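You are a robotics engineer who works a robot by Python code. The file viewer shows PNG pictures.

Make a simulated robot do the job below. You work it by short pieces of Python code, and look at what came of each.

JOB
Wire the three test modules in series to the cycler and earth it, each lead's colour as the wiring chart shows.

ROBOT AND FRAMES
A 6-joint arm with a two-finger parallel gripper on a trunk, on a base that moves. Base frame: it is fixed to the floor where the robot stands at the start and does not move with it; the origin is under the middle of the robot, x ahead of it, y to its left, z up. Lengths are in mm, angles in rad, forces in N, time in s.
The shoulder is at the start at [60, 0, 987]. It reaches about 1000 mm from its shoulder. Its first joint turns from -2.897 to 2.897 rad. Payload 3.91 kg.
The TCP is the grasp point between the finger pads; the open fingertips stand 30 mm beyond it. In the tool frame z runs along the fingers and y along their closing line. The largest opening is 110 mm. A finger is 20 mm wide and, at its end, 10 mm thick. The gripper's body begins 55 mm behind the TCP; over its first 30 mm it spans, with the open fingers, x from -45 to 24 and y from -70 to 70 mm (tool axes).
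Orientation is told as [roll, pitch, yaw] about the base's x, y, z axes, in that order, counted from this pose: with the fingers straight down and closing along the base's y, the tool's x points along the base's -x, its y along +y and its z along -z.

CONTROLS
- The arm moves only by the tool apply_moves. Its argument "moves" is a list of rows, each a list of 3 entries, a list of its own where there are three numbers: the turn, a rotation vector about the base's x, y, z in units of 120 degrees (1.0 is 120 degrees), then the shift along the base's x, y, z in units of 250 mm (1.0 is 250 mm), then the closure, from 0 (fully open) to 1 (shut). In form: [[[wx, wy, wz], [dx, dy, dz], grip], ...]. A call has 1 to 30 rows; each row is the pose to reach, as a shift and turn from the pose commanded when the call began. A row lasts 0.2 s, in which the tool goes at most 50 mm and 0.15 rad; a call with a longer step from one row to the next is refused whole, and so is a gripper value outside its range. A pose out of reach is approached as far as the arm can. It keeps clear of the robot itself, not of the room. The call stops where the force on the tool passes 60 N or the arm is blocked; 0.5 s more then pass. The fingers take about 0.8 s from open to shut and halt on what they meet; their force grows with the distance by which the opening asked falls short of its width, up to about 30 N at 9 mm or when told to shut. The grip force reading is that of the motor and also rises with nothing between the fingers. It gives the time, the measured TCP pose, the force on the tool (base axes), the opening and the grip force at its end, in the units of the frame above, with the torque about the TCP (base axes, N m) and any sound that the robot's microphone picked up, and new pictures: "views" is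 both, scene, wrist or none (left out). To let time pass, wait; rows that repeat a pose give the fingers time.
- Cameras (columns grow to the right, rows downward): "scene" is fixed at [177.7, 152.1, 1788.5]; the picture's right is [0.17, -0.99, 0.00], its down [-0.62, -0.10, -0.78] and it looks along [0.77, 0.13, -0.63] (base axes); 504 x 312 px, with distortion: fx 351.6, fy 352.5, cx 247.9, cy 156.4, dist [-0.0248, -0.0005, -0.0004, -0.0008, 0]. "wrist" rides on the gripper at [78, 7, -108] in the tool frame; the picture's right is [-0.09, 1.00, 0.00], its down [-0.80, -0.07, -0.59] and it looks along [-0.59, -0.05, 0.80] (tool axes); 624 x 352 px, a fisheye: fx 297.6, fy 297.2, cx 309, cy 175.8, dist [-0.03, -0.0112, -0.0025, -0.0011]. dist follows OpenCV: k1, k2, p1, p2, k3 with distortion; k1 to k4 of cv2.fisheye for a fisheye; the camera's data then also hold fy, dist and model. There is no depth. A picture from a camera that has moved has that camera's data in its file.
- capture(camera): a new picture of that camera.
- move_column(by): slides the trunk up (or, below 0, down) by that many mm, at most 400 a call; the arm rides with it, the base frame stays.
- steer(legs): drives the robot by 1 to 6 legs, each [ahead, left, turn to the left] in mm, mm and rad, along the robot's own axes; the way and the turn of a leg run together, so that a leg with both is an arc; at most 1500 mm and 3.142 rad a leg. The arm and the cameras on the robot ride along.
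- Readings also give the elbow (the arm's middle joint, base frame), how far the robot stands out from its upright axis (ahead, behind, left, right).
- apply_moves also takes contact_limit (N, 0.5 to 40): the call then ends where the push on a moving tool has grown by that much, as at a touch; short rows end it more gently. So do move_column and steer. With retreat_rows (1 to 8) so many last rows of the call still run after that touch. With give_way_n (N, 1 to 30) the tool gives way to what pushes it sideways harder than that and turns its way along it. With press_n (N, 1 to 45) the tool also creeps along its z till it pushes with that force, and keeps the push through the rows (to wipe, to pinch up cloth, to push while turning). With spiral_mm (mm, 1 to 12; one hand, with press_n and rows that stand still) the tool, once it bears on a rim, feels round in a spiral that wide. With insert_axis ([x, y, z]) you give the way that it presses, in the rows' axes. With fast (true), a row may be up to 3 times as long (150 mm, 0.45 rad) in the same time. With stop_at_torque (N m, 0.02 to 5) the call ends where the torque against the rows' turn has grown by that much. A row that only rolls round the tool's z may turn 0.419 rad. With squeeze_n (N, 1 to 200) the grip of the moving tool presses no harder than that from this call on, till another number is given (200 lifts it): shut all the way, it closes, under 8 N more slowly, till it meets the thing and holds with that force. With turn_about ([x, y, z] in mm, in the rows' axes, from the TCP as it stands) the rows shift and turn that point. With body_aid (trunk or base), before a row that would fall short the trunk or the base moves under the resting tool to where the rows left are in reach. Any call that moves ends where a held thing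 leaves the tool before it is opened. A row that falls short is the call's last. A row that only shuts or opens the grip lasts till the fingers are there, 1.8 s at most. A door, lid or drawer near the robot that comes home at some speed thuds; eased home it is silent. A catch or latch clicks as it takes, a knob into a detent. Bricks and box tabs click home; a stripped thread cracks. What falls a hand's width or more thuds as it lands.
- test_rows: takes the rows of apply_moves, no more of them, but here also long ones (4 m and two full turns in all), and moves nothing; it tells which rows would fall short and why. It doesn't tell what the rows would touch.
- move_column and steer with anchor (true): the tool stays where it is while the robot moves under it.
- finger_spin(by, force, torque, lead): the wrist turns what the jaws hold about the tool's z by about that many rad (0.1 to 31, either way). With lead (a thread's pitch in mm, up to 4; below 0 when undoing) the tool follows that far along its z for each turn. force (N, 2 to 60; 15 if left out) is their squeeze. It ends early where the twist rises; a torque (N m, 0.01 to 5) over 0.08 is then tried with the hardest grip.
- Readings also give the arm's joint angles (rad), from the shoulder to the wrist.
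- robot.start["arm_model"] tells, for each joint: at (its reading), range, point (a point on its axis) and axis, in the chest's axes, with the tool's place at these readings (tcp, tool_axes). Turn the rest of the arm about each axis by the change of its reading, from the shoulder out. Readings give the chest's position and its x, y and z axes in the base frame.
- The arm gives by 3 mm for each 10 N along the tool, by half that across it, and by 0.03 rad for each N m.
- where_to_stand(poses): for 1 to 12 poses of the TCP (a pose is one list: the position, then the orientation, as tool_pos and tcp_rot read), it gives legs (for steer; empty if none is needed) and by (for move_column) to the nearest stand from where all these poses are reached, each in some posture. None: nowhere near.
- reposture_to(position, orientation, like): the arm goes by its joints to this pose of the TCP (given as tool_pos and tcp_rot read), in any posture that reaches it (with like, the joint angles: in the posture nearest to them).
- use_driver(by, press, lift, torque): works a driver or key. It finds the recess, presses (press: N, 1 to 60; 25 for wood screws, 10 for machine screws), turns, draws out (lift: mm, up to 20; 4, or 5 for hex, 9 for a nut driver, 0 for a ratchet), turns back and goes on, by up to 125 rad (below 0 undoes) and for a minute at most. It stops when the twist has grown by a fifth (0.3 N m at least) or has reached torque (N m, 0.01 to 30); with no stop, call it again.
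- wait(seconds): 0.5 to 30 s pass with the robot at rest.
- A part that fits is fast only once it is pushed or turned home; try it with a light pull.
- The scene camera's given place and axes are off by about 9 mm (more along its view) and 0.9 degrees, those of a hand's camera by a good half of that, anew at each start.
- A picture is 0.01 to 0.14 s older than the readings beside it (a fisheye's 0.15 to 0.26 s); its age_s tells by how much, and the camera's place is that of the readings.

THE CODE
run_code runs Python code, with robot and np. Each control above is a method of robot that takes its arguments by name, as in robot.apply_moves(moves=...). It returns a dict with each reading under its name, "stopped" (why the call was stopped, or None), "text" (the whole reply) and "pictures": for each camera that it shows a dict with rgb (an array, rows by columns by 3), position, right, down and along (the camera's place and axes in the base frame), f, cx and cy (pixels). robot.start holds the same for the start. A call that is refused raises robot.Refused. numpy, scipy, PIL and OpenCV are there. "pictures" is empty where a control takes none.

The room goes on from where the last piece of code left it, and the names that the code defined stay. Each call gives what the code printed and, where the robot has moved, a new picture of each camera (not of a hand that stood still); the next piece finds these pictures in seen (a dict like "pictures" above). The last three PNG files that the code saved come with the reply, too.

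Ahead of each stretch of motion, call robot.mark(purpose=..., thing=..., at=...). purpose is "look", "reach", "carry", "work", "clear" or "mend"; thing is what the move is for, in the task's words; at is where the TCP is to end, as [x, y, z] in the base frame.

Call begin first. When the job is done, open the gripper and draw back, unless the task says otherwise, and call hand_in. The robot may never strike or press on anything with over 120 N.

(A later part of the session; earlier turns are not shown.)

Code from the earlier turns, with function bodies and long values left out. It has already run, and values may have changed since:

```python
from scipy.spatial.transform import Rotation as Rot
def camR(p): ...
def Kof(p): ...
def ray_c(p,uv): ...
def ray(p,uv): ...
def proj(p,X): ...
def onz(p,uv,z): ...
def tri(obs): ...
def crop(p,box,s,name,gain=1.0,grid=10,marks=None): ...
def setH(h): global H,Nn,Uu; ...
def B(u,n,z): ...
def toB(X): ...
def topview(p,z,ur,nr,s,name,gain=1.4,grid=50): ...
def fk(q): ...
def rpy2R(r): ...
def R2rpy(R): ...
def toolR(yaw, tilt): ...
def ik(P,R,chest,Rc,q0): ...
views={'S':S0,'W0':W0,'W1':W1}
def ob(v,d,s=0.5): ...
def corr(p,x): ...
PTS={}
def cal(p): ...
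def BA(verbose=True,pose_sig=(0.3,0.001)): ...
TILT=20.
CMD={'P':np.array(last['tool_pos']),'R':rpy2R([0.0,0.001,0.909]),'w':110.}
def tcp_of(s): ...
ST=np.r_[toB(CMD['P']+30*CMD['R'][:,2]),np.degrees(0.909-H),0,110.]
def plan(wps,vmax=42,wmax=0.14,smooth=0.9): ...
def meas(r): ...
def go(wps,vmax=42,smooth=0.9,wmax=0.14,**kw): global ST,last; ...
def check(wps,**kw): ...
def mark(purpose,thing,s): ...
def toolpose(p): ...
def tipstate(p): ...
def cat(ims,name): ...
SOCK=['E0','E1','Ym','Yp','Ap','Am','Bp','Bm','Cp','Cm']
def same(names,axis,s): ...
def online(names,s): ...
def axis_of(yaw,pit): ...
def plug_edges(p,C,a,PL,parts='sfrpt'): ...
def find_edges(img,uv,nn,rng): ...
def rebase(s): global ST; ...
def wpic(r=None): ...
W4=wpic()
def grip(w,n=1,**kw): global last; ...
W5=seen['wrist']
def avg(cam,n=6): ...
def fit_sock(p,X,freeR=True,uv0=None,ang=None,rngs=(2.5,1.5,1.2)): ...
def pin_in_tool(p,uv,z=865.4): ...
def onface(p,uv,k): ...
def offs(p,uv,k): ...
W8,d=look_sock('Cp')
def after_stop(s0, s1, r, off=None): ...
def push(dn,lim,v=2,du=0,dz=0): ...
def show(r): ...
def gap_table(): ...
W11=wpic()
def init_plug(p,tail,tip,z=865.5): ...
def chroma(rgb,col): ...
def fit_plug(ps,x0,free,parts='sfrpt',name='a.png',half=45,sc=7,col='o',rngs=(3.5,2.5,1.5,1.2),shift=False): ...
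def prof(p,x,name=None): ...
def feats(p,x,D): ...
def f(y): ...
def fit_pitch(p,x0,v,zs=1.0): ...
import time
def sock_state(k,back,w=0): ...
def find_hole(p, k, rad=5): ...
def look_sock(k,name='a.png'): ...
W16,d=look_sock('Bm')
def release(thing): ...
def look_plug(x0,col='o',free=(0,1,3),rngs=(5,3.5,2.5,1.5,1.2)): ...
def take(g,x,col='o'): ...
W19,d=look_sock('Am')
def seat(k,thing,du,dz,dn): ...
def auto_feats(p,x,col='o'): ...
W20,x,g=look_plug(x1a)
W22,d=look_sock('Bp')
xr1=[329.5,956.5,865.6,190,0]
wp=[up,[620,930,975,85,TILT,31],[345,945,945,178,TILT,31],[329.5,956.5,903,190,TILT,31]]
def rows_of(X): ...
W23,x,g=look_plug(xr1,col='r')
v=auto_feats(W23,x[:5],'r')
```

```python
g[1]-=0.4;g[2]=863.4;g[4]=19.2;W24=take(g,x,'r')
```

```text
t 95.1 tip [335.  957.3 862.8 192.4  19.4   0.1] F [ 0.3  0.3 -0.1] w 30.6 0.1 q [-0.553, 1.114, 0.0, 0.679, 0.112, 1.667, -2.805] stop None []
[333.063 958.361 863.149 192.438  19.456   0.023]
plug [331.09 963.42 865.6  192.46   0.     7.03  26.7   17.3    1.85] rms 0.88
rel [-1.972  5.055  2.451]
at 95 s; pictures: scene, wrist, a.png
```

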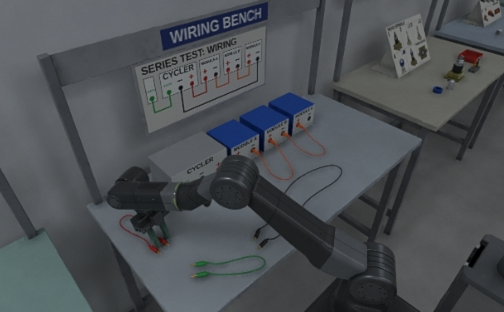

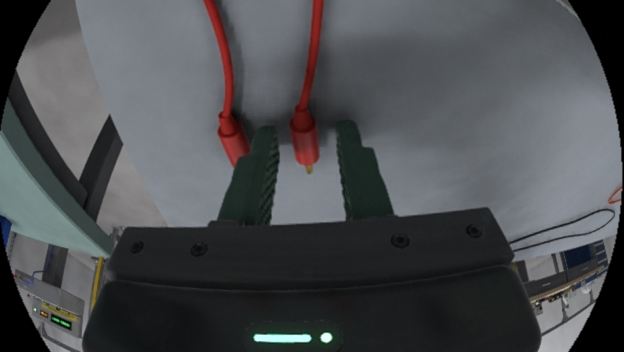

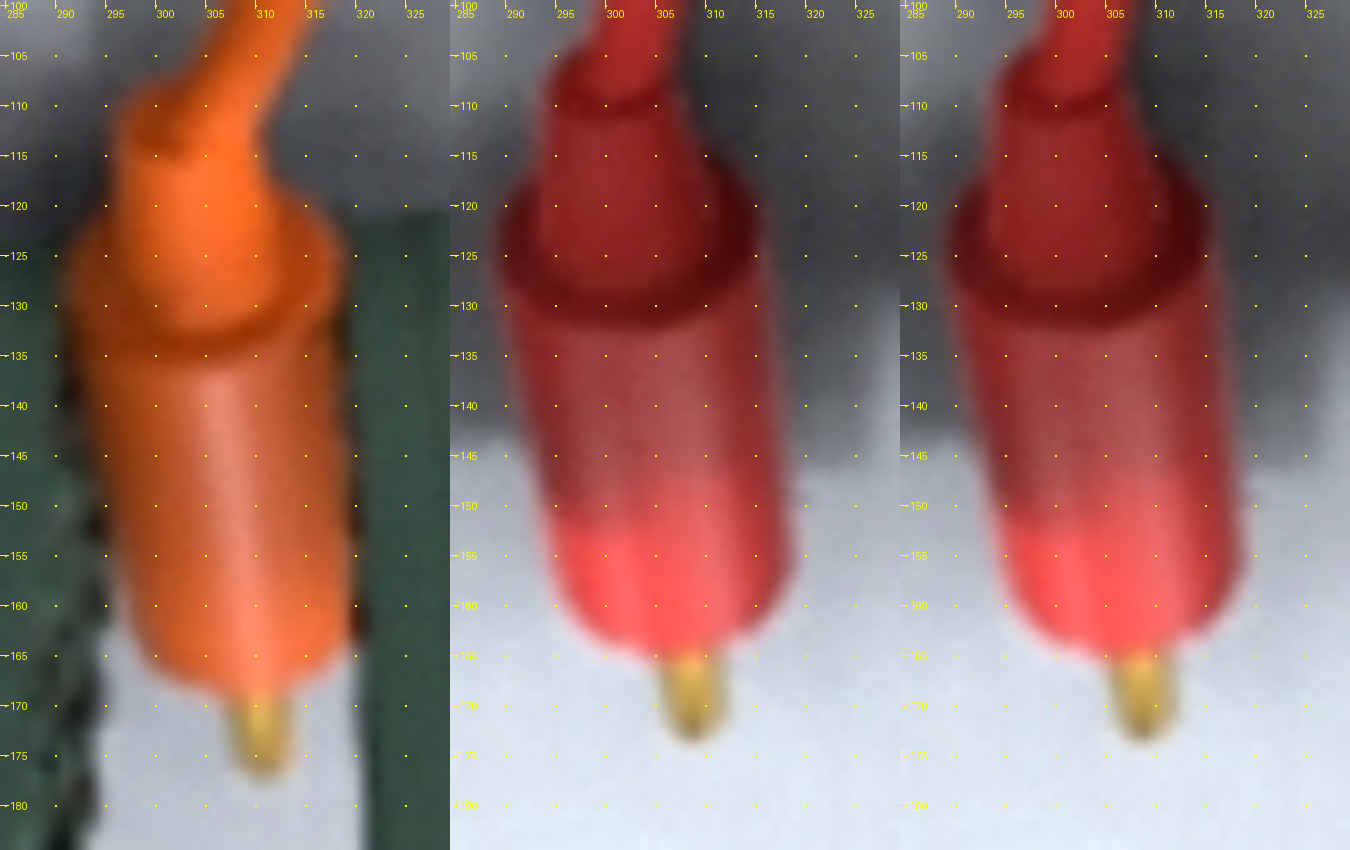

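```python
pa=avg('wrist',3);t=tipstate(pa);print(t)
xx=fit_plug([cal(pa)],x,[0,1,3],name=None,col='r',rngs=(5,3.5,2.5,1.5));print(xx[:3]-t[:3])
v=auto_feats(pa,xx[:5],'r');print(v,auto_feats(W4,[863.9,876.6,865.6,83.3,0]))
cat([crop(p,(285,100,330,185),10,None,1.7,grid=5) for p in(W4,pa)],'a.png')
```

```text
[333.063 958.361 863.149 192.438  19.456   0.023]
plug [331.06 963.64 865.6  192.42   0.     7.03  26.7   17.3    1.85] rms 0.83
[-2.008  5.279  2.451]
[106.426 131.597 165.206 172.938] [115.829 136.372 169.372 176.75 ]
at 95 s; pictures: a.png
```

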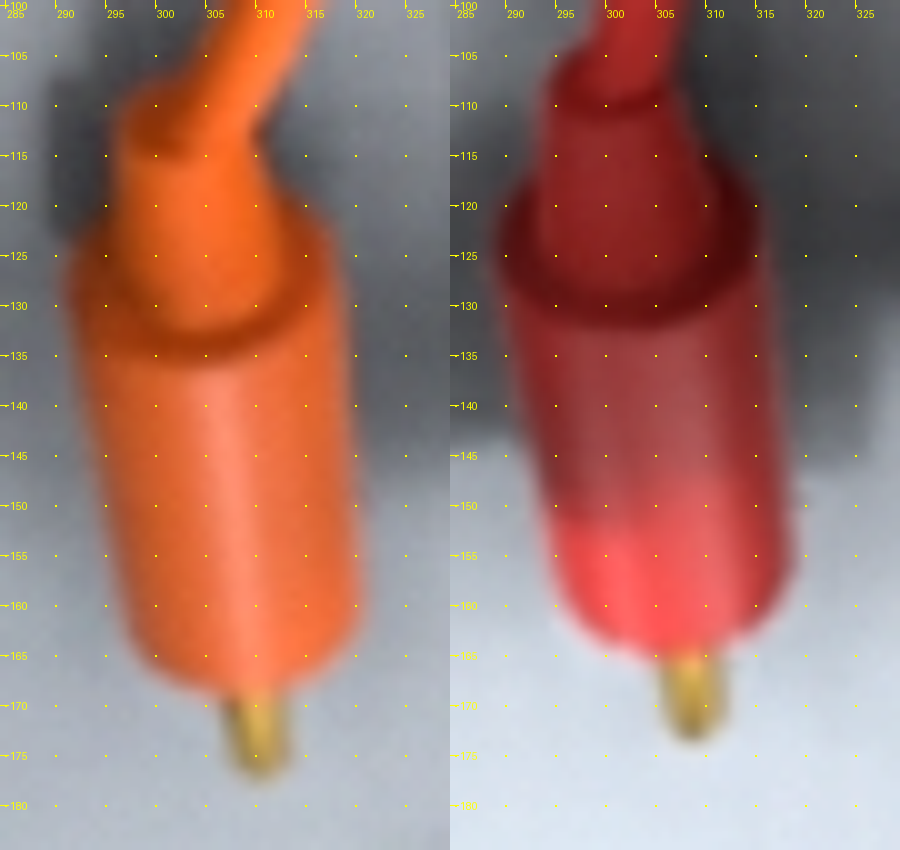

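```python
s=ST+[-1.0,1.2,-0.6,0,0,0];s[5]=0
r=robot.apply_moves(moves=rows_of([s,s,s,s]));last=r;rebase(s);show(r)
time.sleep(.2);W24=wpic();print(tipstate(W24))
cat([crop(p,(285,100,330,185),10,None,1.7,grid=5) for p in(W5,W24)],'a.png')
```

```text
t 96.0 tip [333.1 958.8 863.3 192.4  19.4   0.1] F [-0.2 -0.7  0.2] w 12.5 30.1 q [-0.553, 1.119, 0.0, 0.667, 0.112, 1.674, -2.803] stop None ['mean force: [-0.2, 0.03, 0.11]']
[331.412 959.124 864.521 192.58   19.443   0.073]
at 96 s; pictures: scene, wrist, a.png
```

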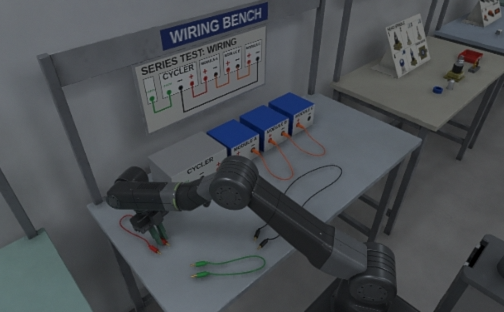

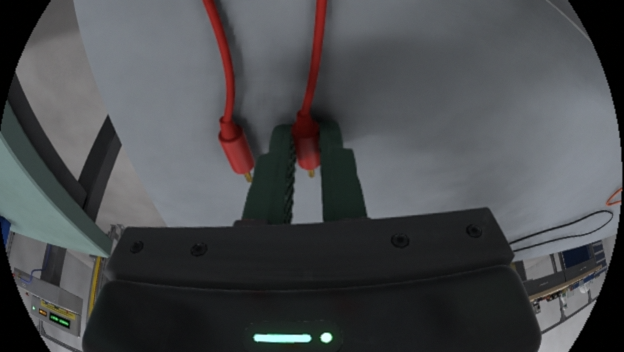

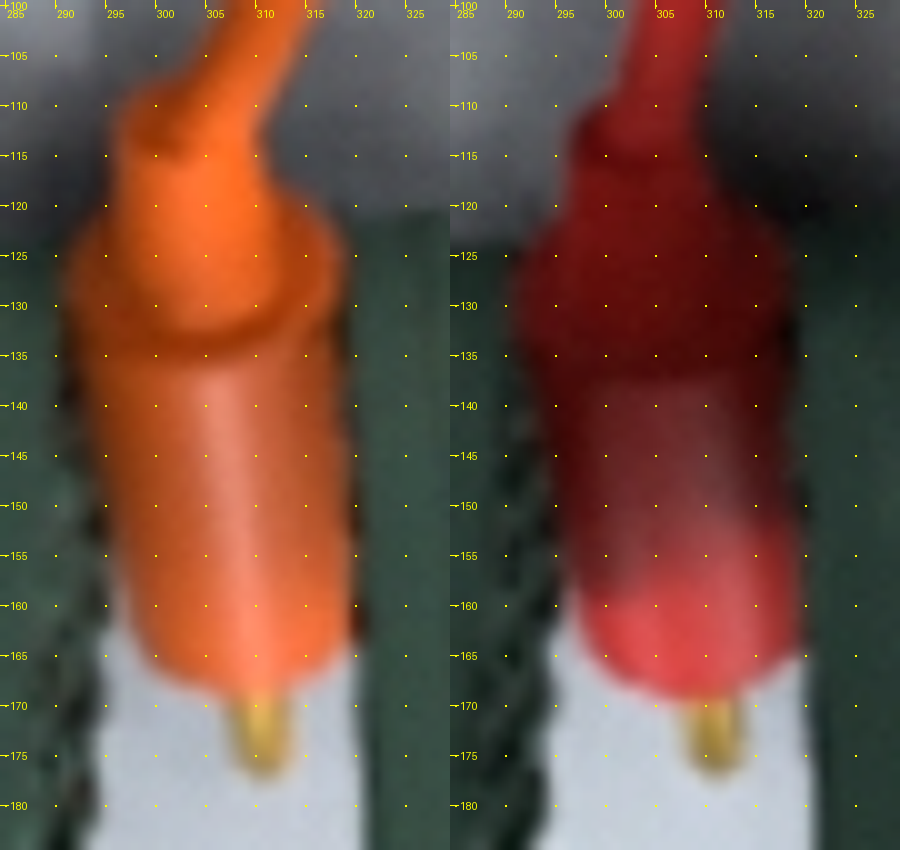

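```python
wp=[[338,940,925,188,TILT,0],[520,880,1010,95,TILT,0],[790,895,955,10,TILT,0],sock_state('Ap',55)+[0,0,8,0,0,0],sock_state('Ap',22)]
check(wp)
mark('carry','red lead',sock_state('Ap',0))
r=go(wp,vmax=[25,38,30,30,14],wmax=0.145)
```

```text
31 rows; qmin [-0.552  0.414  0.     0.679  0.053  0.744 -2.798] qmax [ 0.228  1.106  0.     1.576  0.364  1.717 -0.134] err 0.0
every row is in reach
t 104.3 tip [ 762.  1036.7  905.5   -0.2   19.6    0.2] F [-0.6  0.3  0.3] w 12.5 29.6 q [0.115, 0.763, 0.0, 1.255, 0.052, 0.782, -0.136] stop None []
at 104 s; pictures: scene, wrist
```

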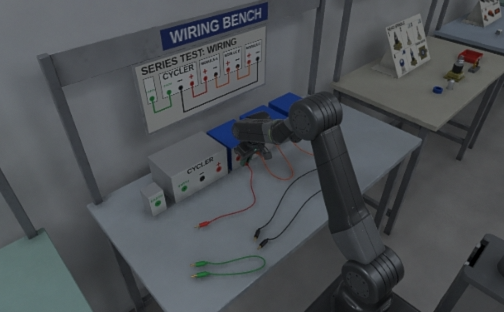

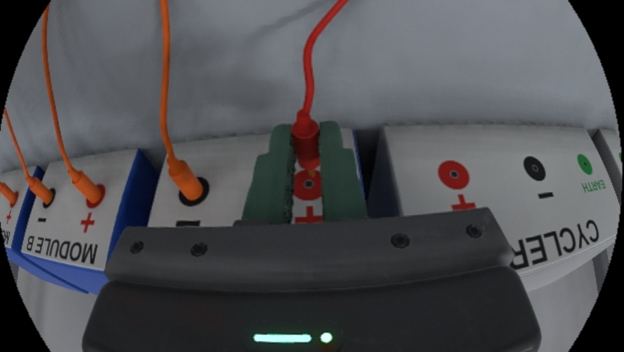

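```python
W25,d=look_sock('Ap')
Sx=avg('scene',3);topview(cal(Sx),865,(180,950),(620,1200),1.8,'b.png',grid=50)
```

```text
[ 761.097 1036.428  906.056   -0.002   19.556    0.197] [ 762.755 1037.176  905.917   -0.4     20.       0.   ]
hole [308.386 183.153] 16.7 offset [2.109 8.87  0.081]
at 104 s; pictures: a.png, b.png
```

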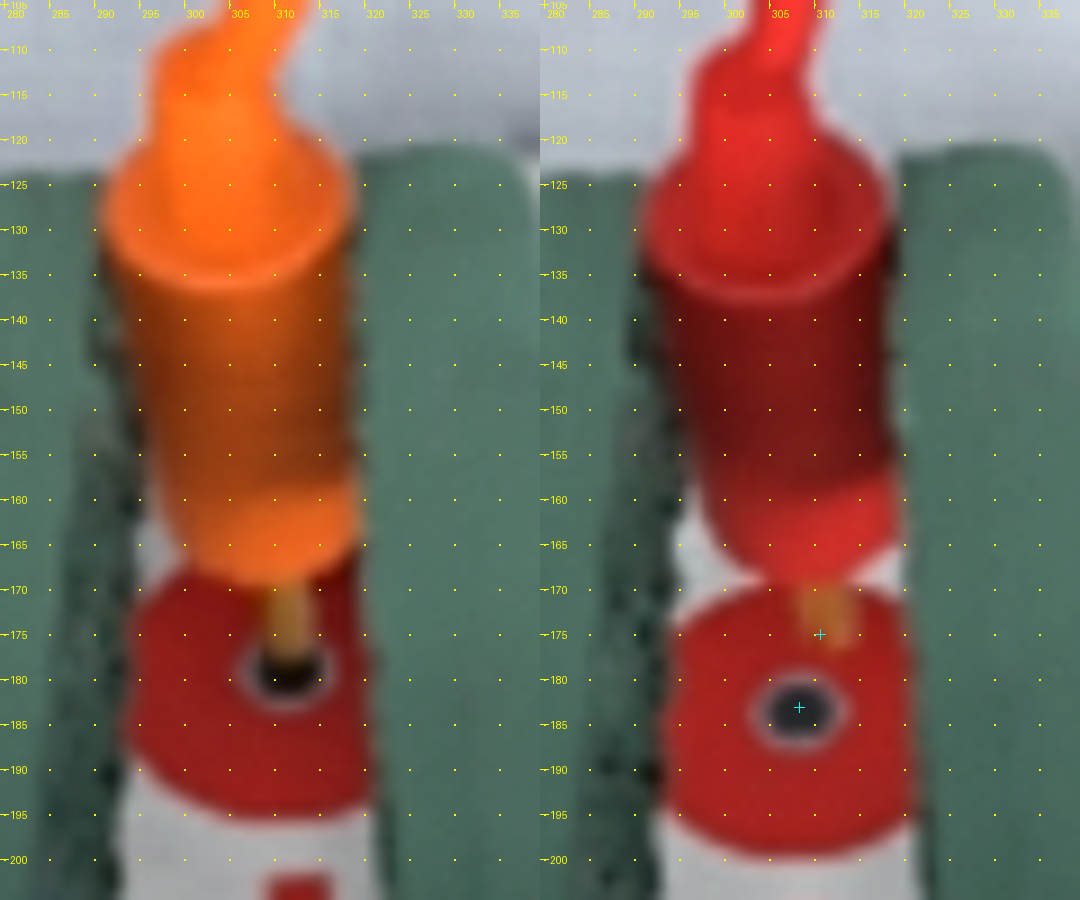

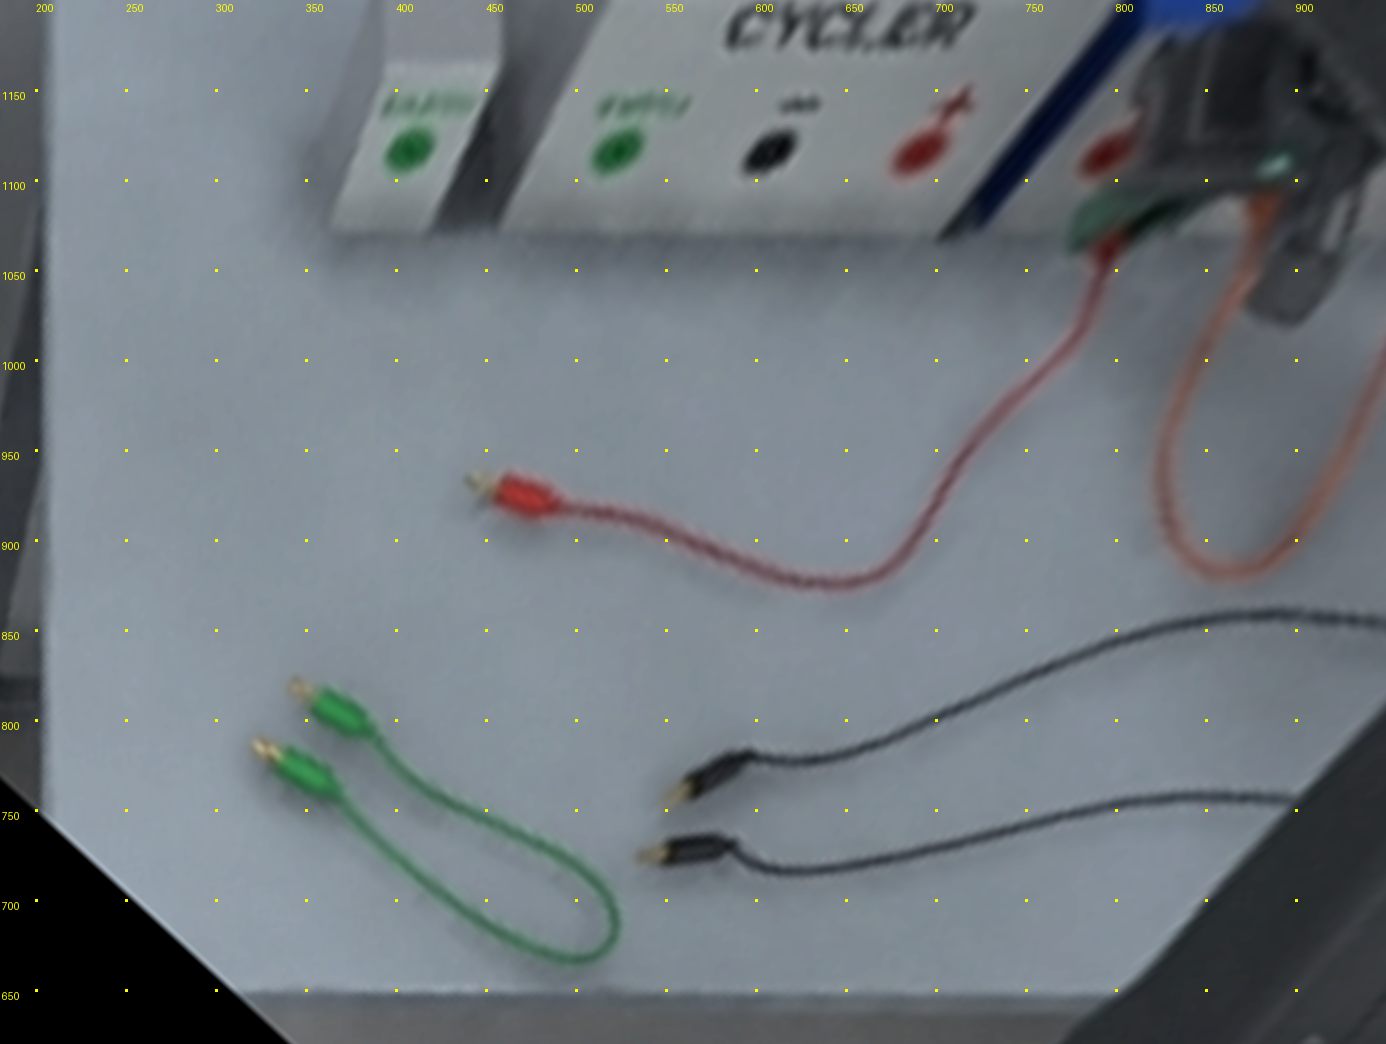

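```python
r=go([ST+[1.8,3.5,0,0,0,0]],vmax=2,smooth=0)
time.sleep(.3)
W26,d=look_sock('Ap')
```

```text
t 104.9 tip [ 764.5 1039.4  905.5   -0.2   19.6    0.2] F [-0.3 -0.5  0.6] w 12.5 29.7 q [0.119, 0.771, 0.0, 1.239, 0.054, 0.791, -0.14] stop None []
[ 764.491 1041.471  906.012   -0.081   19.583    0.069] [ 764.555 1040.676  905.917   -0.4     20.       0.   ]
hole [310.744 178.604] 17.7 offset [0.259 3.83  0.089]
at 105 s; pictures: scene, wrist, a.png
```

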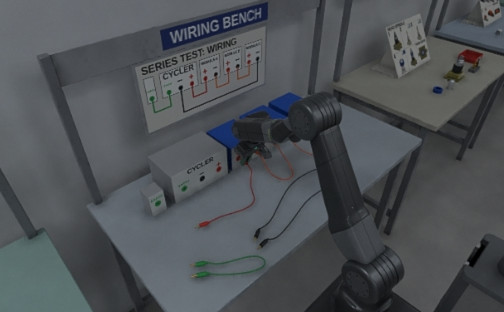

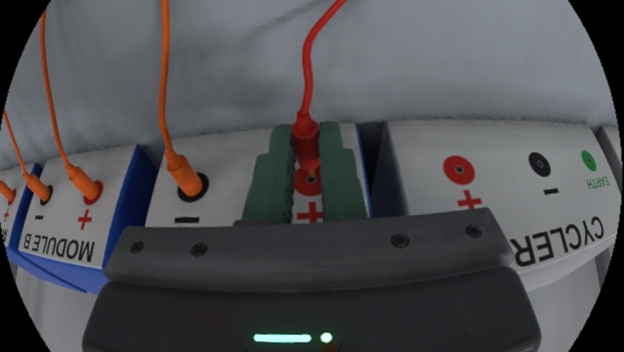

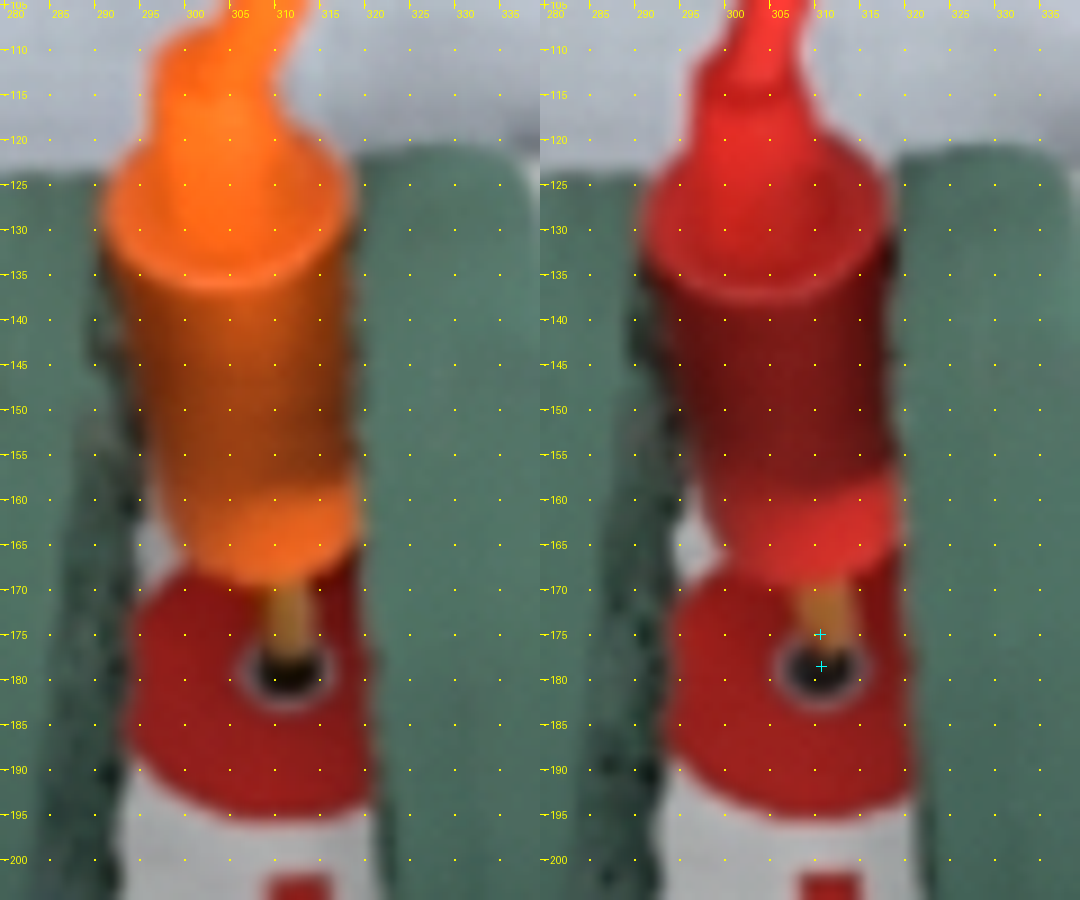

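```python
print(seat('Ap','red lead',0.2,0.2,19.8))
```

```text
t 107.0 tip [ 764.1 1059.3  907.2   -0.3   18.6    0.1] F [ -1.9 -30.2   2.2] w 12.5 29.9 q [0.113, 0.822, 0.0, 1.143, 0.044, 0.859, -0.12] stop None ['heard: snap']
t 108.0 tip [ 764.1 1059.1  906.8   -0.2   20.    -0.2] F [-1.9  1.4  1.6] w 12.4 30.0 q [0.113, 0.803, 0.0, 1.182, 0.044, 0.808, -0.122] stop None []
True
at 108 s; pictures: scene, wrist, a.png
```

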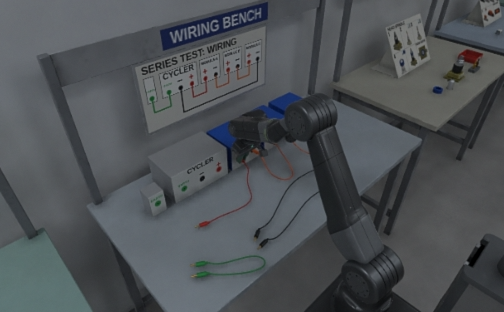

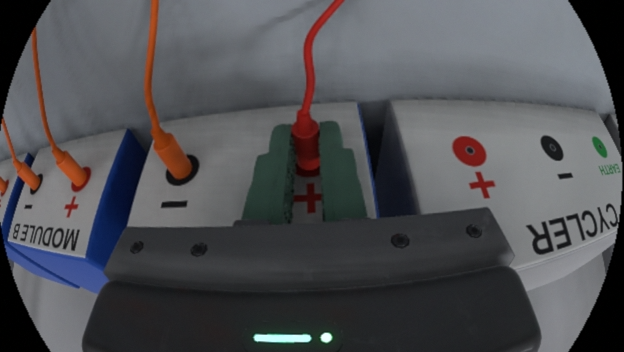

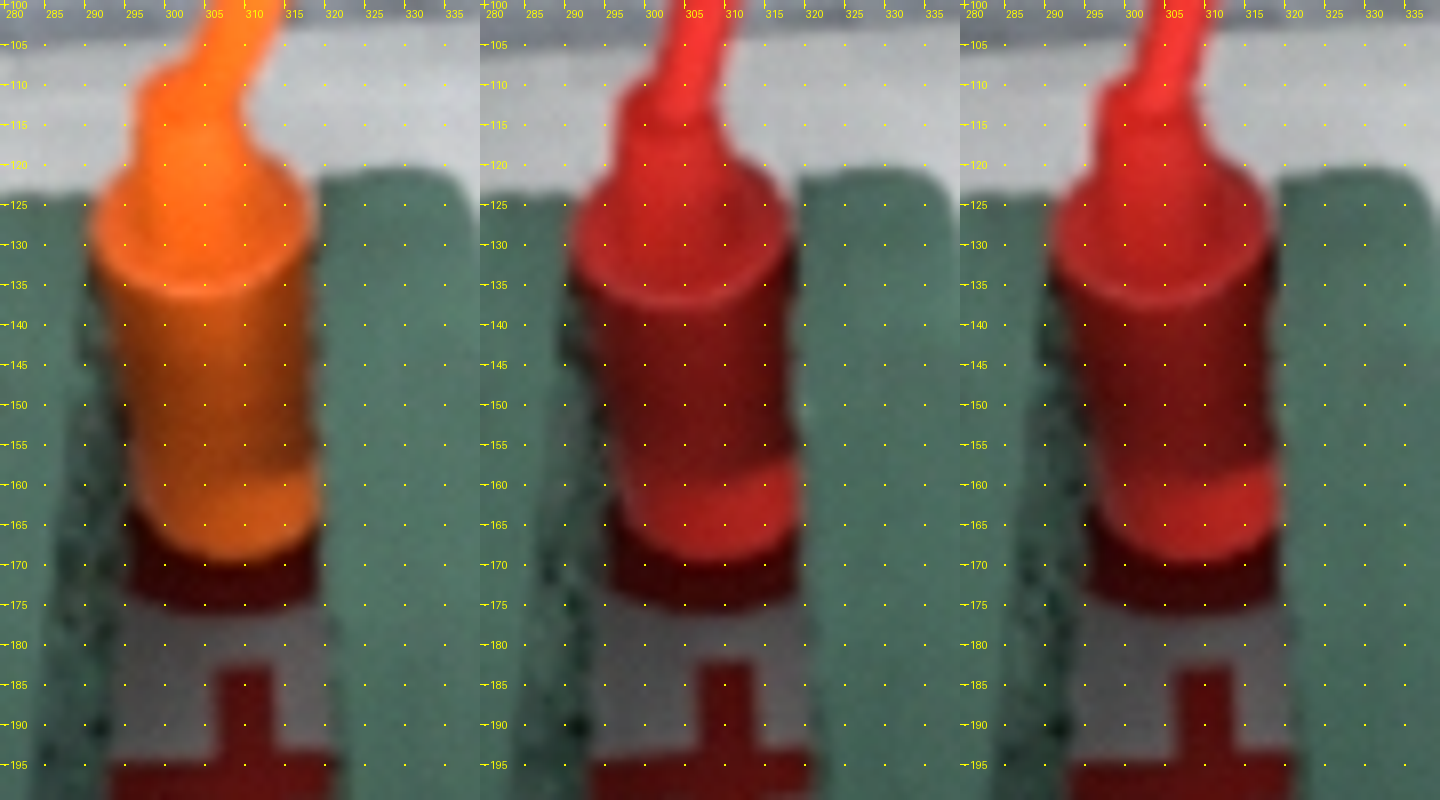

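```python
xr2=[472.5,925,865.6,75,0]
up=release('red lead')
wp=[up,[490,932,940,68,TILT,31],[472.5,925,903,75,TILT,31]]
check(wp)
mark('reach','red lead',[472.5,925,863.4,75,TILT,31])
r=go(wp,vmax=[25,42,22],wmax=0.145)
```

```text
t 109.0 tip [ 766.1 1057.2  905.    -0.3   20.2    0. ] F [-1.   0.3 -0.7] w 30.5 0.0 q [0.117, 0.801, 0.0, 1.187, 0.047, 0.803, -0.127] stop None ['mean force: [0.13, 1.56, 0.67]']
14 rows; qmin [-0.284  0.589  0.     1.186  0.047  0.814 -1.219] qmax [ 0.116  0.794  0.     1.412  0.373  0.944 -0.125] err 0.0
every row is in reach
t 112.8 tip [471.7 925.4 902.3  75.1  20.1  -0.2] F [-1.1  0.3 -0.7] w 30.5 0.0 q [-0.284, 0.651, 0.0, 1.412, 0.372, 0.92, -1.22] stop None []
at 113 s; pictures: scene, wrist
```

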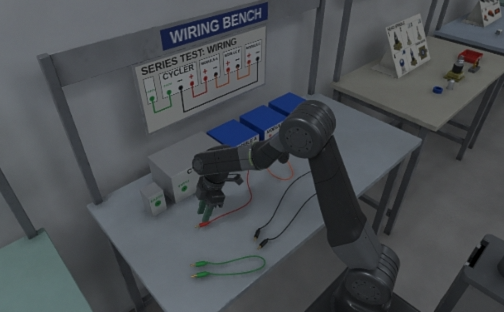

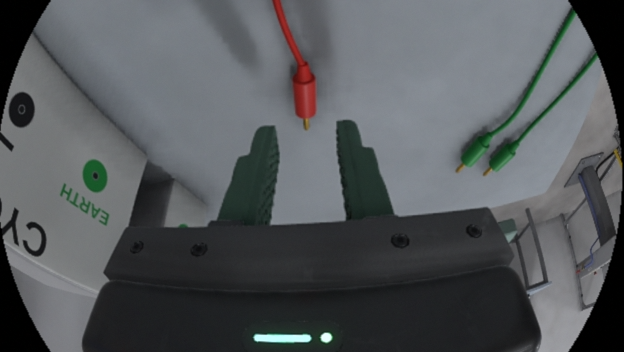

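```python
for nm,p,ks,hk in(('W26',W26,['Yp','Ym','E1'],'Ap'),('W19',W19,['Bp','Ap','Yp','Ym'],'Am'),('W16',W16,['Cm','Bp','Am','Ap'],'Bm'),('W8',W8,['Cm','Bm','Bp','Am'],'Cp'),('W22',W22,['Cm','Ap','Yp'],'Bp')):
    views[nm]=p
    for k in ks: ob(nm,{k:fit_sock(cal(p),PTS[k])[0]},0.25)
    ob(nm,{hk:find_hole(p,hk)[0]},0.25)
BA(SOCK,pose_sig=(0.9,0.0015));PIN=pin_in_tool(W5,(310.7,175.0));print(PIN)
for p,k in((W8,'Cp'),(W16,'Bm'),(W19,'Am'),(W22,'Bp'),(W26,'Ap')): print(k,offs(p,find_hole(p,k)[0],k))
W27,x,g=look_plug(xr2,col='r')
v=auto_feats(W27,x[:5],'r');print(v);xp=fit_pitch(cal(W27),x[:5],v-[.35,.35,-.1,-.65])
cat([crop(p,(290,55,330,135),10,None,1.5,grid=5) for p in(W20,W27)],'b.png')
```

```text
cost 96.20420351091278 dof 204
S [-0.208 -2.016  1.826] [0.444 0.463 0.779]
W [ 0.97  -0.58  -0.574] [ 0.015  0.118 -0.323] sd [0.314 0.782 0.701] [0.094 0.075 0.064]
  big W0 e_tl [-0.187 -1.608]
  big W5 B_bl [-1.353  0.035]
  big W5 o2f [ 0.15  -1.444]
  big W6 B_bl [-0.462 -1.354]
Am [ 843.9 1074.1  908.3] [0.5 0.7 1. ]
Ap [ 763.9 1074.9  908.3] [0.5 0.7 1. ]
Bm [1023.7 1073.2  908.1] [0.5 0.7 1. ]
Bp [ 943.5 1073.9  908.2] [0.5 0.7 1. ]
Cm [1203.1 1071.9  908.4] [0.9 0.7 1. ]
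Cp [1123.4 1072.4  908.2] [0.7 0.8 1. ]
E0 [ 393.  1077.2  908.4] [1.1 1.2 1.1]
E1 [ 503.5 1076.6  908.2] [1.  1.1 1. ]
Ym [ 583.9 1076.   908.3] [0.8 1.  1. ]
Yp [ 663.9 1075.6  908.3] [0.7 0.8 1. ]
[-28.73   -0.225  38.458]
Cp [-0.252  2.751  1.171]
Bm [ 0.649  6.34  -0.116]
Am [-0.413  4.84   0.263]
Bp [-0.781  5.484  1.217]
Ap [0.238 3.492 0.354]
[471.801 925.682 903.133  75.12   19.961  -0.151] [472.5 925.  903.   75.   20.   31. ]
plug [472.22 926.31 865.6   72.33   0.     7.03  26.7   17.3    1.85] rms 0.34
grasp [472.921 925.632 863.564  72.213  20.     31.   ]
[ 66.206  84.374 118.026 129.323]
[472.347 926.274 865.447  72.333   0.63 ] [-0.05  -0.179  0.583 -0.336 -0.153]
at 113 s; pictures: a.png, b.png
```

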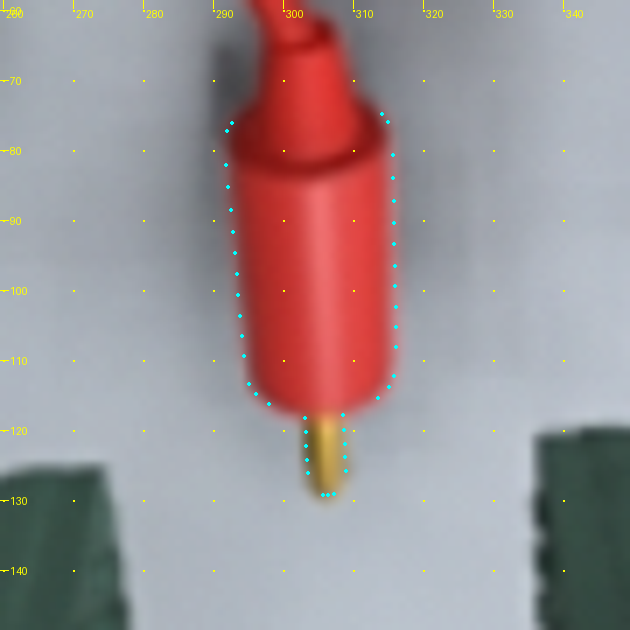

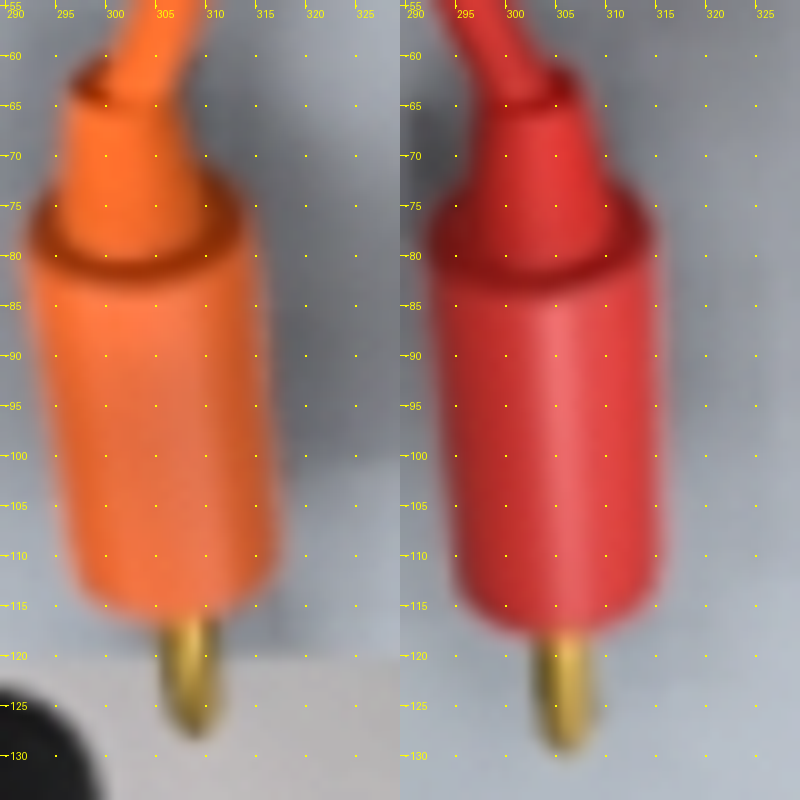

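```python
def sock_state(k,back,w=0):
    s=toB(PTS[k]);return np.array([s[0]+0.5,s[1]-15.2-back,906.2,-0.5,TILT,w])
g[0]+=0.3;g[2]=863.4;W28=take(g,x,'r')
```

```text
t 114.3 tip [473.2 926.9 863.5  72.3  19.8   0. ] F [ 0.5  0.3 -0.7] w 30.6 0.0 q [-0.284, 0.709, 0.0, 1.445, 0.391, 0.824, -1.211] stop None []
[472.674 926.592 864.003  72.34   19.819   0.08 ]
plug [472.77 926.13 865.6   72.23   0.     7.03  26.7   17.3    1.85] rms 0.47
rel [ 0.093 -0.463  1.597]
t 115.0 tip [473.6 927.  863.8  72.3  19.9   0. ] F [-0.2  0.5 -0.1] w 12.5 30.1 q [-0.284, 0.709, 0.0, 1.443, 0.391, 0.826, -1.211] stop None ['mean force: [-0.23, 0.23, -0.24]']
at 115 s; pictures: scene, wrist, a.png
```

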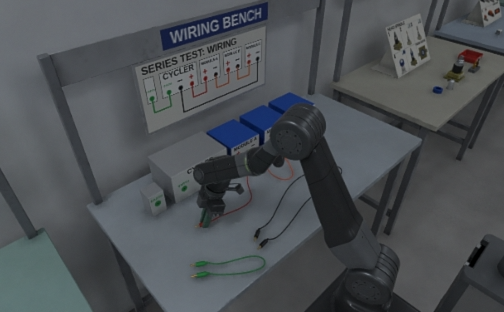

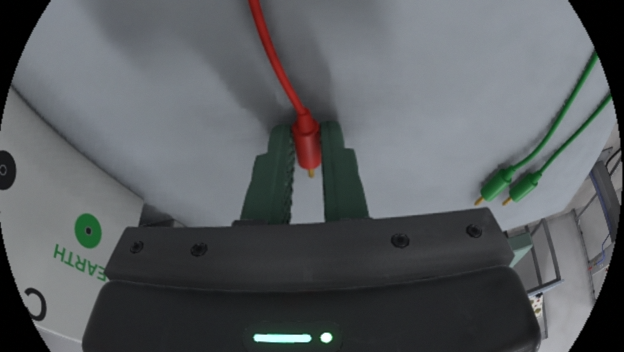

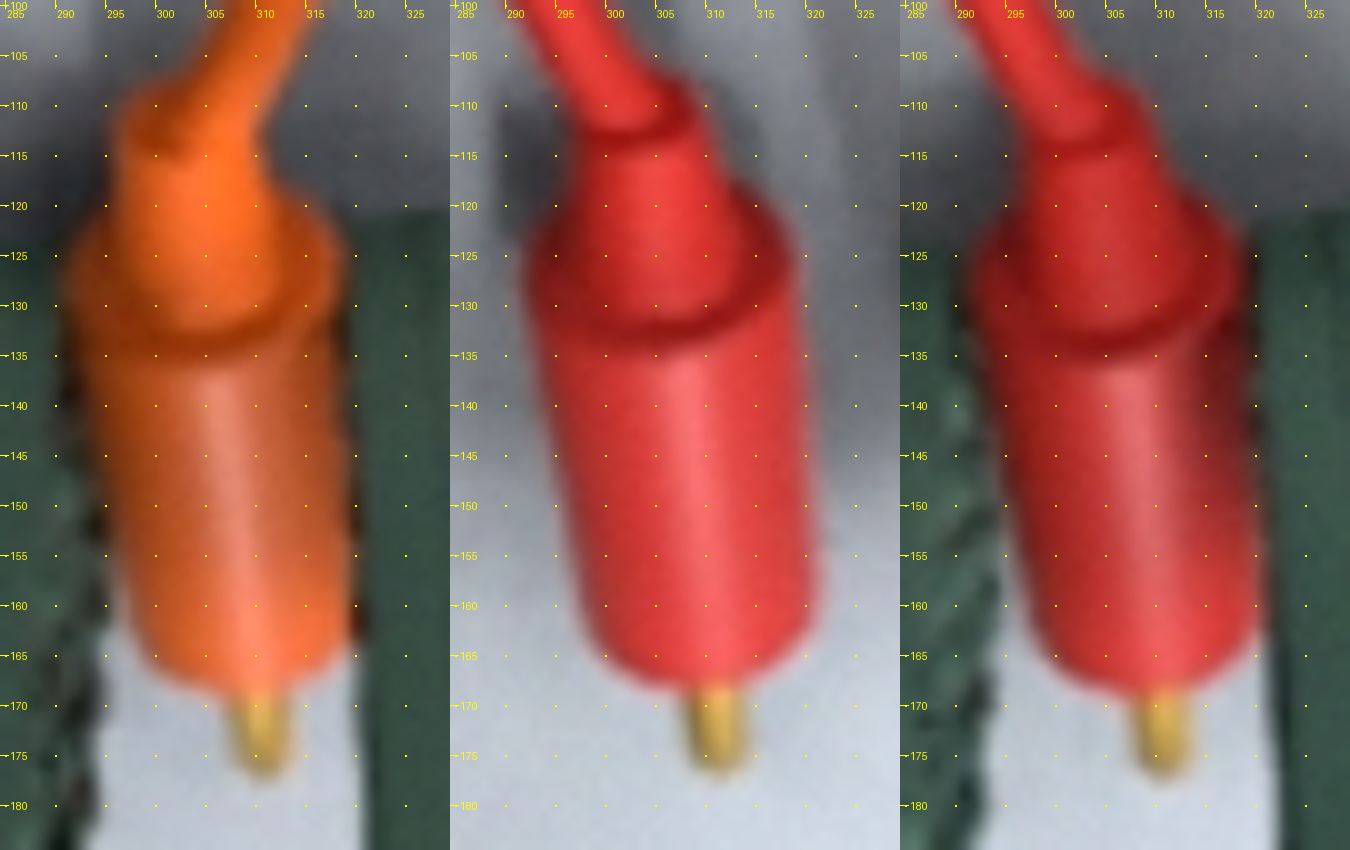

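```python
wp=[[478,927,898,70,TILT,0],[650,990,920,6,TILT,0],sock_state('Yp',48),sock_state('Yp',21)]
check(wp)
mark('carry','red lead',sock_state('Yp',0))
r=go(wp,vmax=[22,36,25,13],wmax=0.145)
```

```text
13 rows; qmin [-0.283  0.613  0.     1.31  -0.038  0.702 -1.201] qmax [-0.06   0.743  0.     1.479  0.39   0.85   0.103] err 0.0
every row is in reach
t 118.4 tip [ 666.3 1039.2  906.    -0.4   19.8    0. ] F [ 0.1 -0.4 -0.4] w 12.5 30.2 q [-0.061, 0.744, 0.0, 1.311, -0.044, 0.744, 0.105] stop None []
at 118 s; pictures: scene, wrist
```

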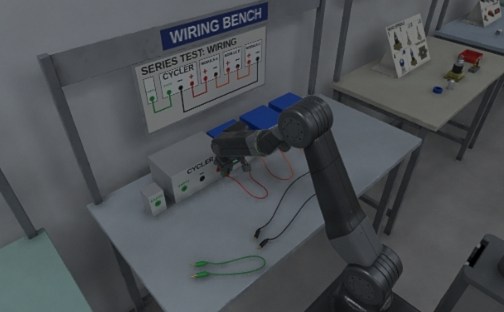

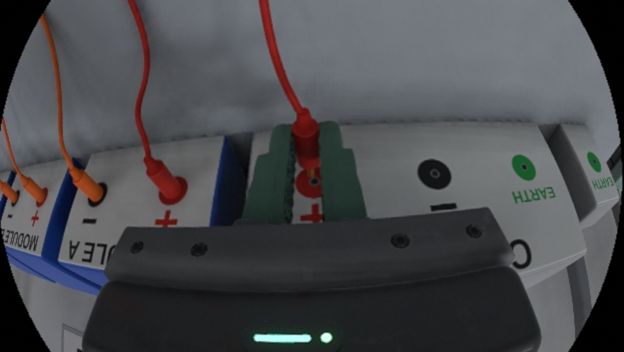

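```python
W29,d=look_sock('Yp')
```

```text
[ 664.35  1039.214  905.169   -0.406   19.744   -0.12 ] [ 664.385 1039.447  906.2     -0.5     20.       0.   ]
hole [314.097 180.647] 13.1 offset [-1.605  6.537  0.043]
at 118 s; pictures: a.png
```

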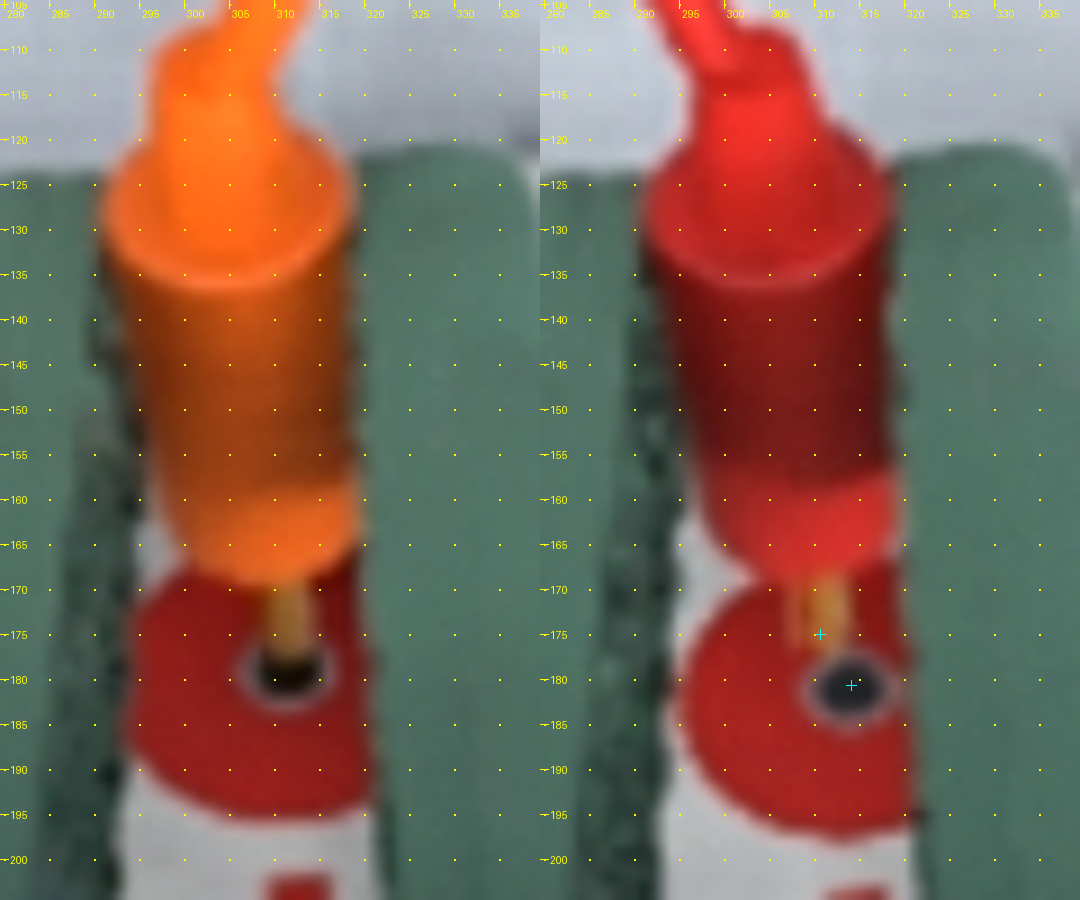

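```python
def seat(k,thing,du,dz,dn):
    s0=ST.copy();home=s0+[du,dn,dz,0,0,0];s1=home+[0,11.5,0,0,0,0];sa=s0+[du,1.2,dz,0,0,0]
    mark('work',thing,home)
    r=go([sa,s1],vmax=[1.6,4],smooth=0,contact_limit=36)
    if r['stopped']: after_stop(sa,s1,r)
    time.sleep(0.1);pa=wpic();ims=[crop(W11,(280,100,340,200),8,None,1.8,grid=5),crop(pa,(280,100,340,200),8,None,1.8,grid=5)]
    F=-toB(r['ft_force'])[1];ok='snap' in r['text'] and F>22
    if ok:
        r=go([ST-[0,(F+5)*0.435,0,0,0,0]],vmax=6,smooth=0.4);time.sleep(0.15)
        ims.append(crop(wpic(),(280,100,340,200),8,None,1.8,grid=5))
    cat(ims,'a.png');return ok
print(seat('Yp','red lead',-1.5,0.0,21.7))
```

```text
t 120.7 tip [ 664.1 1059.7  907.    -0.5   18.3   -0.2] F [ -0.3 -31.1   1.6] w 12.6 30.0 q [-0.059, 0.801, 0.0, 1.196, -0.035, 0.827, 0.096] stop None ['heard: snap']
t 121.7 tip [ 663.6 1059.3  906.9   -0.4   19.9   -0.1] F [ 0.5  5.5 -0.5] w 12.5 30.1 q [-0.061, 0.78, 0.0, 1.239, -0.044, 0.773, 0.105] stop None []
True
at 122 s; pictures: scene, wrist, a.png
```

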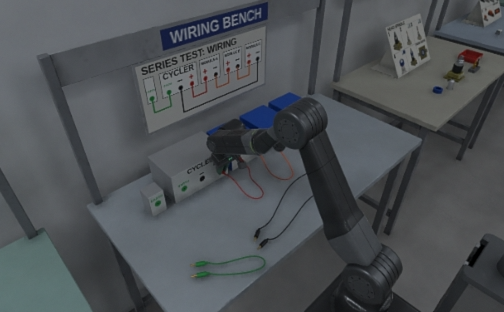

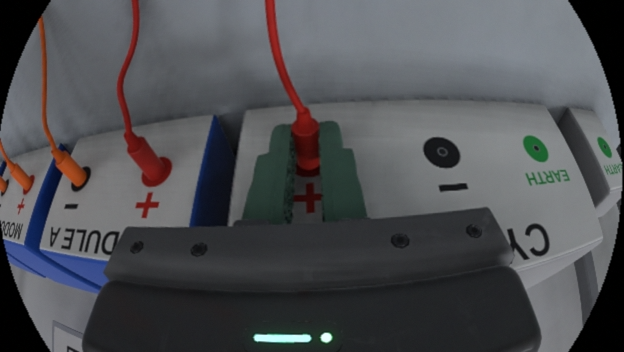

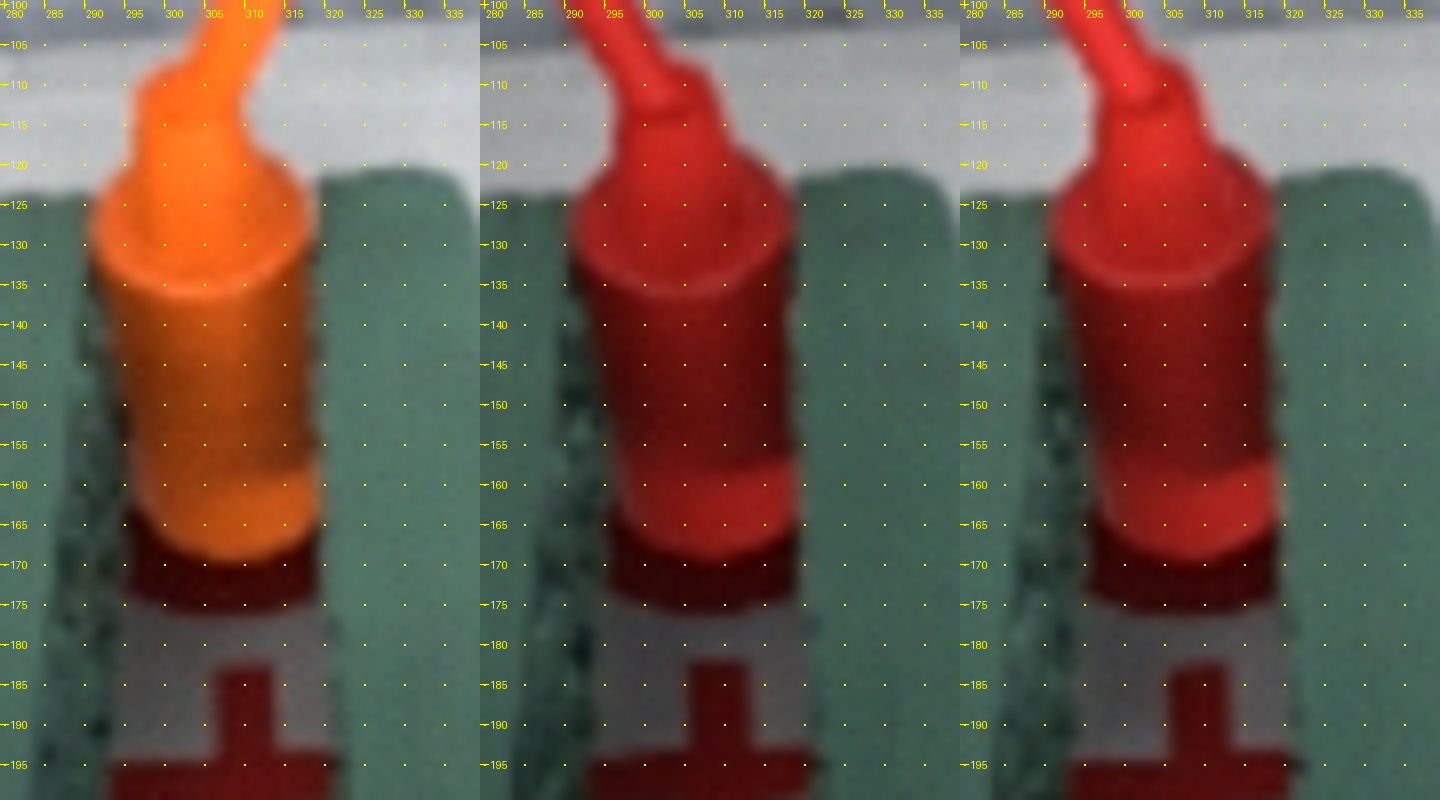

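```python
xk1=[577,771,865.6,121,0]
up=release('red lead')
wp=[up,[582,790,942,110,TILT,31],[577,771,903,121,TILT,31]]
check(wp)
mark('reach','black lead',[577,771,863.4,121,TILT,31])
r=go(wp,vmax=[25,42,22],wmax=0.145)
```

```text
t 123.7 tip [ 664.8 1058.5  907.2   -0.4   19.8   -0.1] F [ 0.3 -0.5 -0.2] w 31.6 0.1 q [-0.059, 0.782, 0.0, 1.237, -0.04, 0.777, 0.101] stop None ['mean force: [0.89, 0.87, -0.34]']
20 rows; qmin [-0.122  0.428  0.     1.248 -0.039  0.777 -2.163] qmax [-0.014  0.768  0.     1.714  0.393  1.167  0.105] err 0.0
every row is in reach
t 128.2 tip [578.3 771.6 903.8 120.9  19.8   0.2] F [-0.5 -0.   0.1] w 31.6 0.0 q [-0.122, 0.476, 0.0, 1.712, 0.351, 1.124, -2.157] stop None []
at 128 s; pictures: scene, wrist
```

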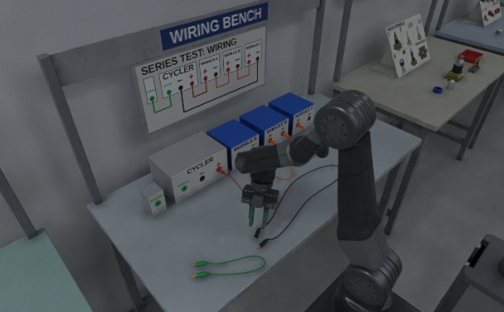

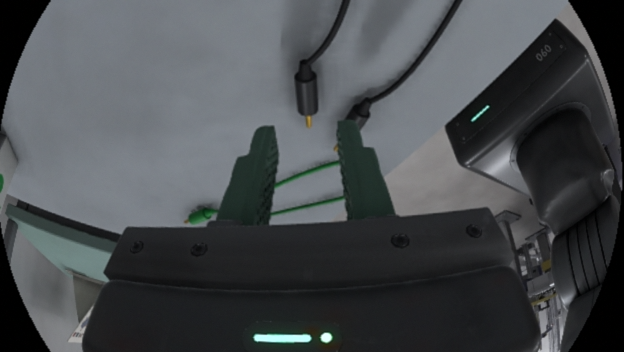

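```python
W30,x,g=look_plug(xk1,col='k')
v=auto_feats(W30,x[:5],'k');print(v)
cat([crop(W20,(290,55,330,135),10,None,1.5,grid=5),crop(W30,(290,55,330,135),10,None,2.2,grid=5)],'b.png')
xk2=fit_plug([cal(W30)],[567,729,865.6,97,0],[0,1,3],col='k',name='c.png',rngs=(5,3.5,2.5,1.5))
```

```text
[576.507 771.894 903.964 120.802  19.852   0.268] [577. 771. 903. 121.  20.  31.]
plug [578.01 771.89 865.6  119.21   0.     7.03  26.7   17.3    1.85] rms 0.39
grasp [578.499 770.993 862.877 119.408  20.     31.   ]
[ 63.811  82.506 115.62  127.222]
plug [566.59 730.9  865.6   96.91   0.     7.03  26.7   17.3    1.85] rms 0.58
at 128 s; pictures: a.png, b.png, c.png
```

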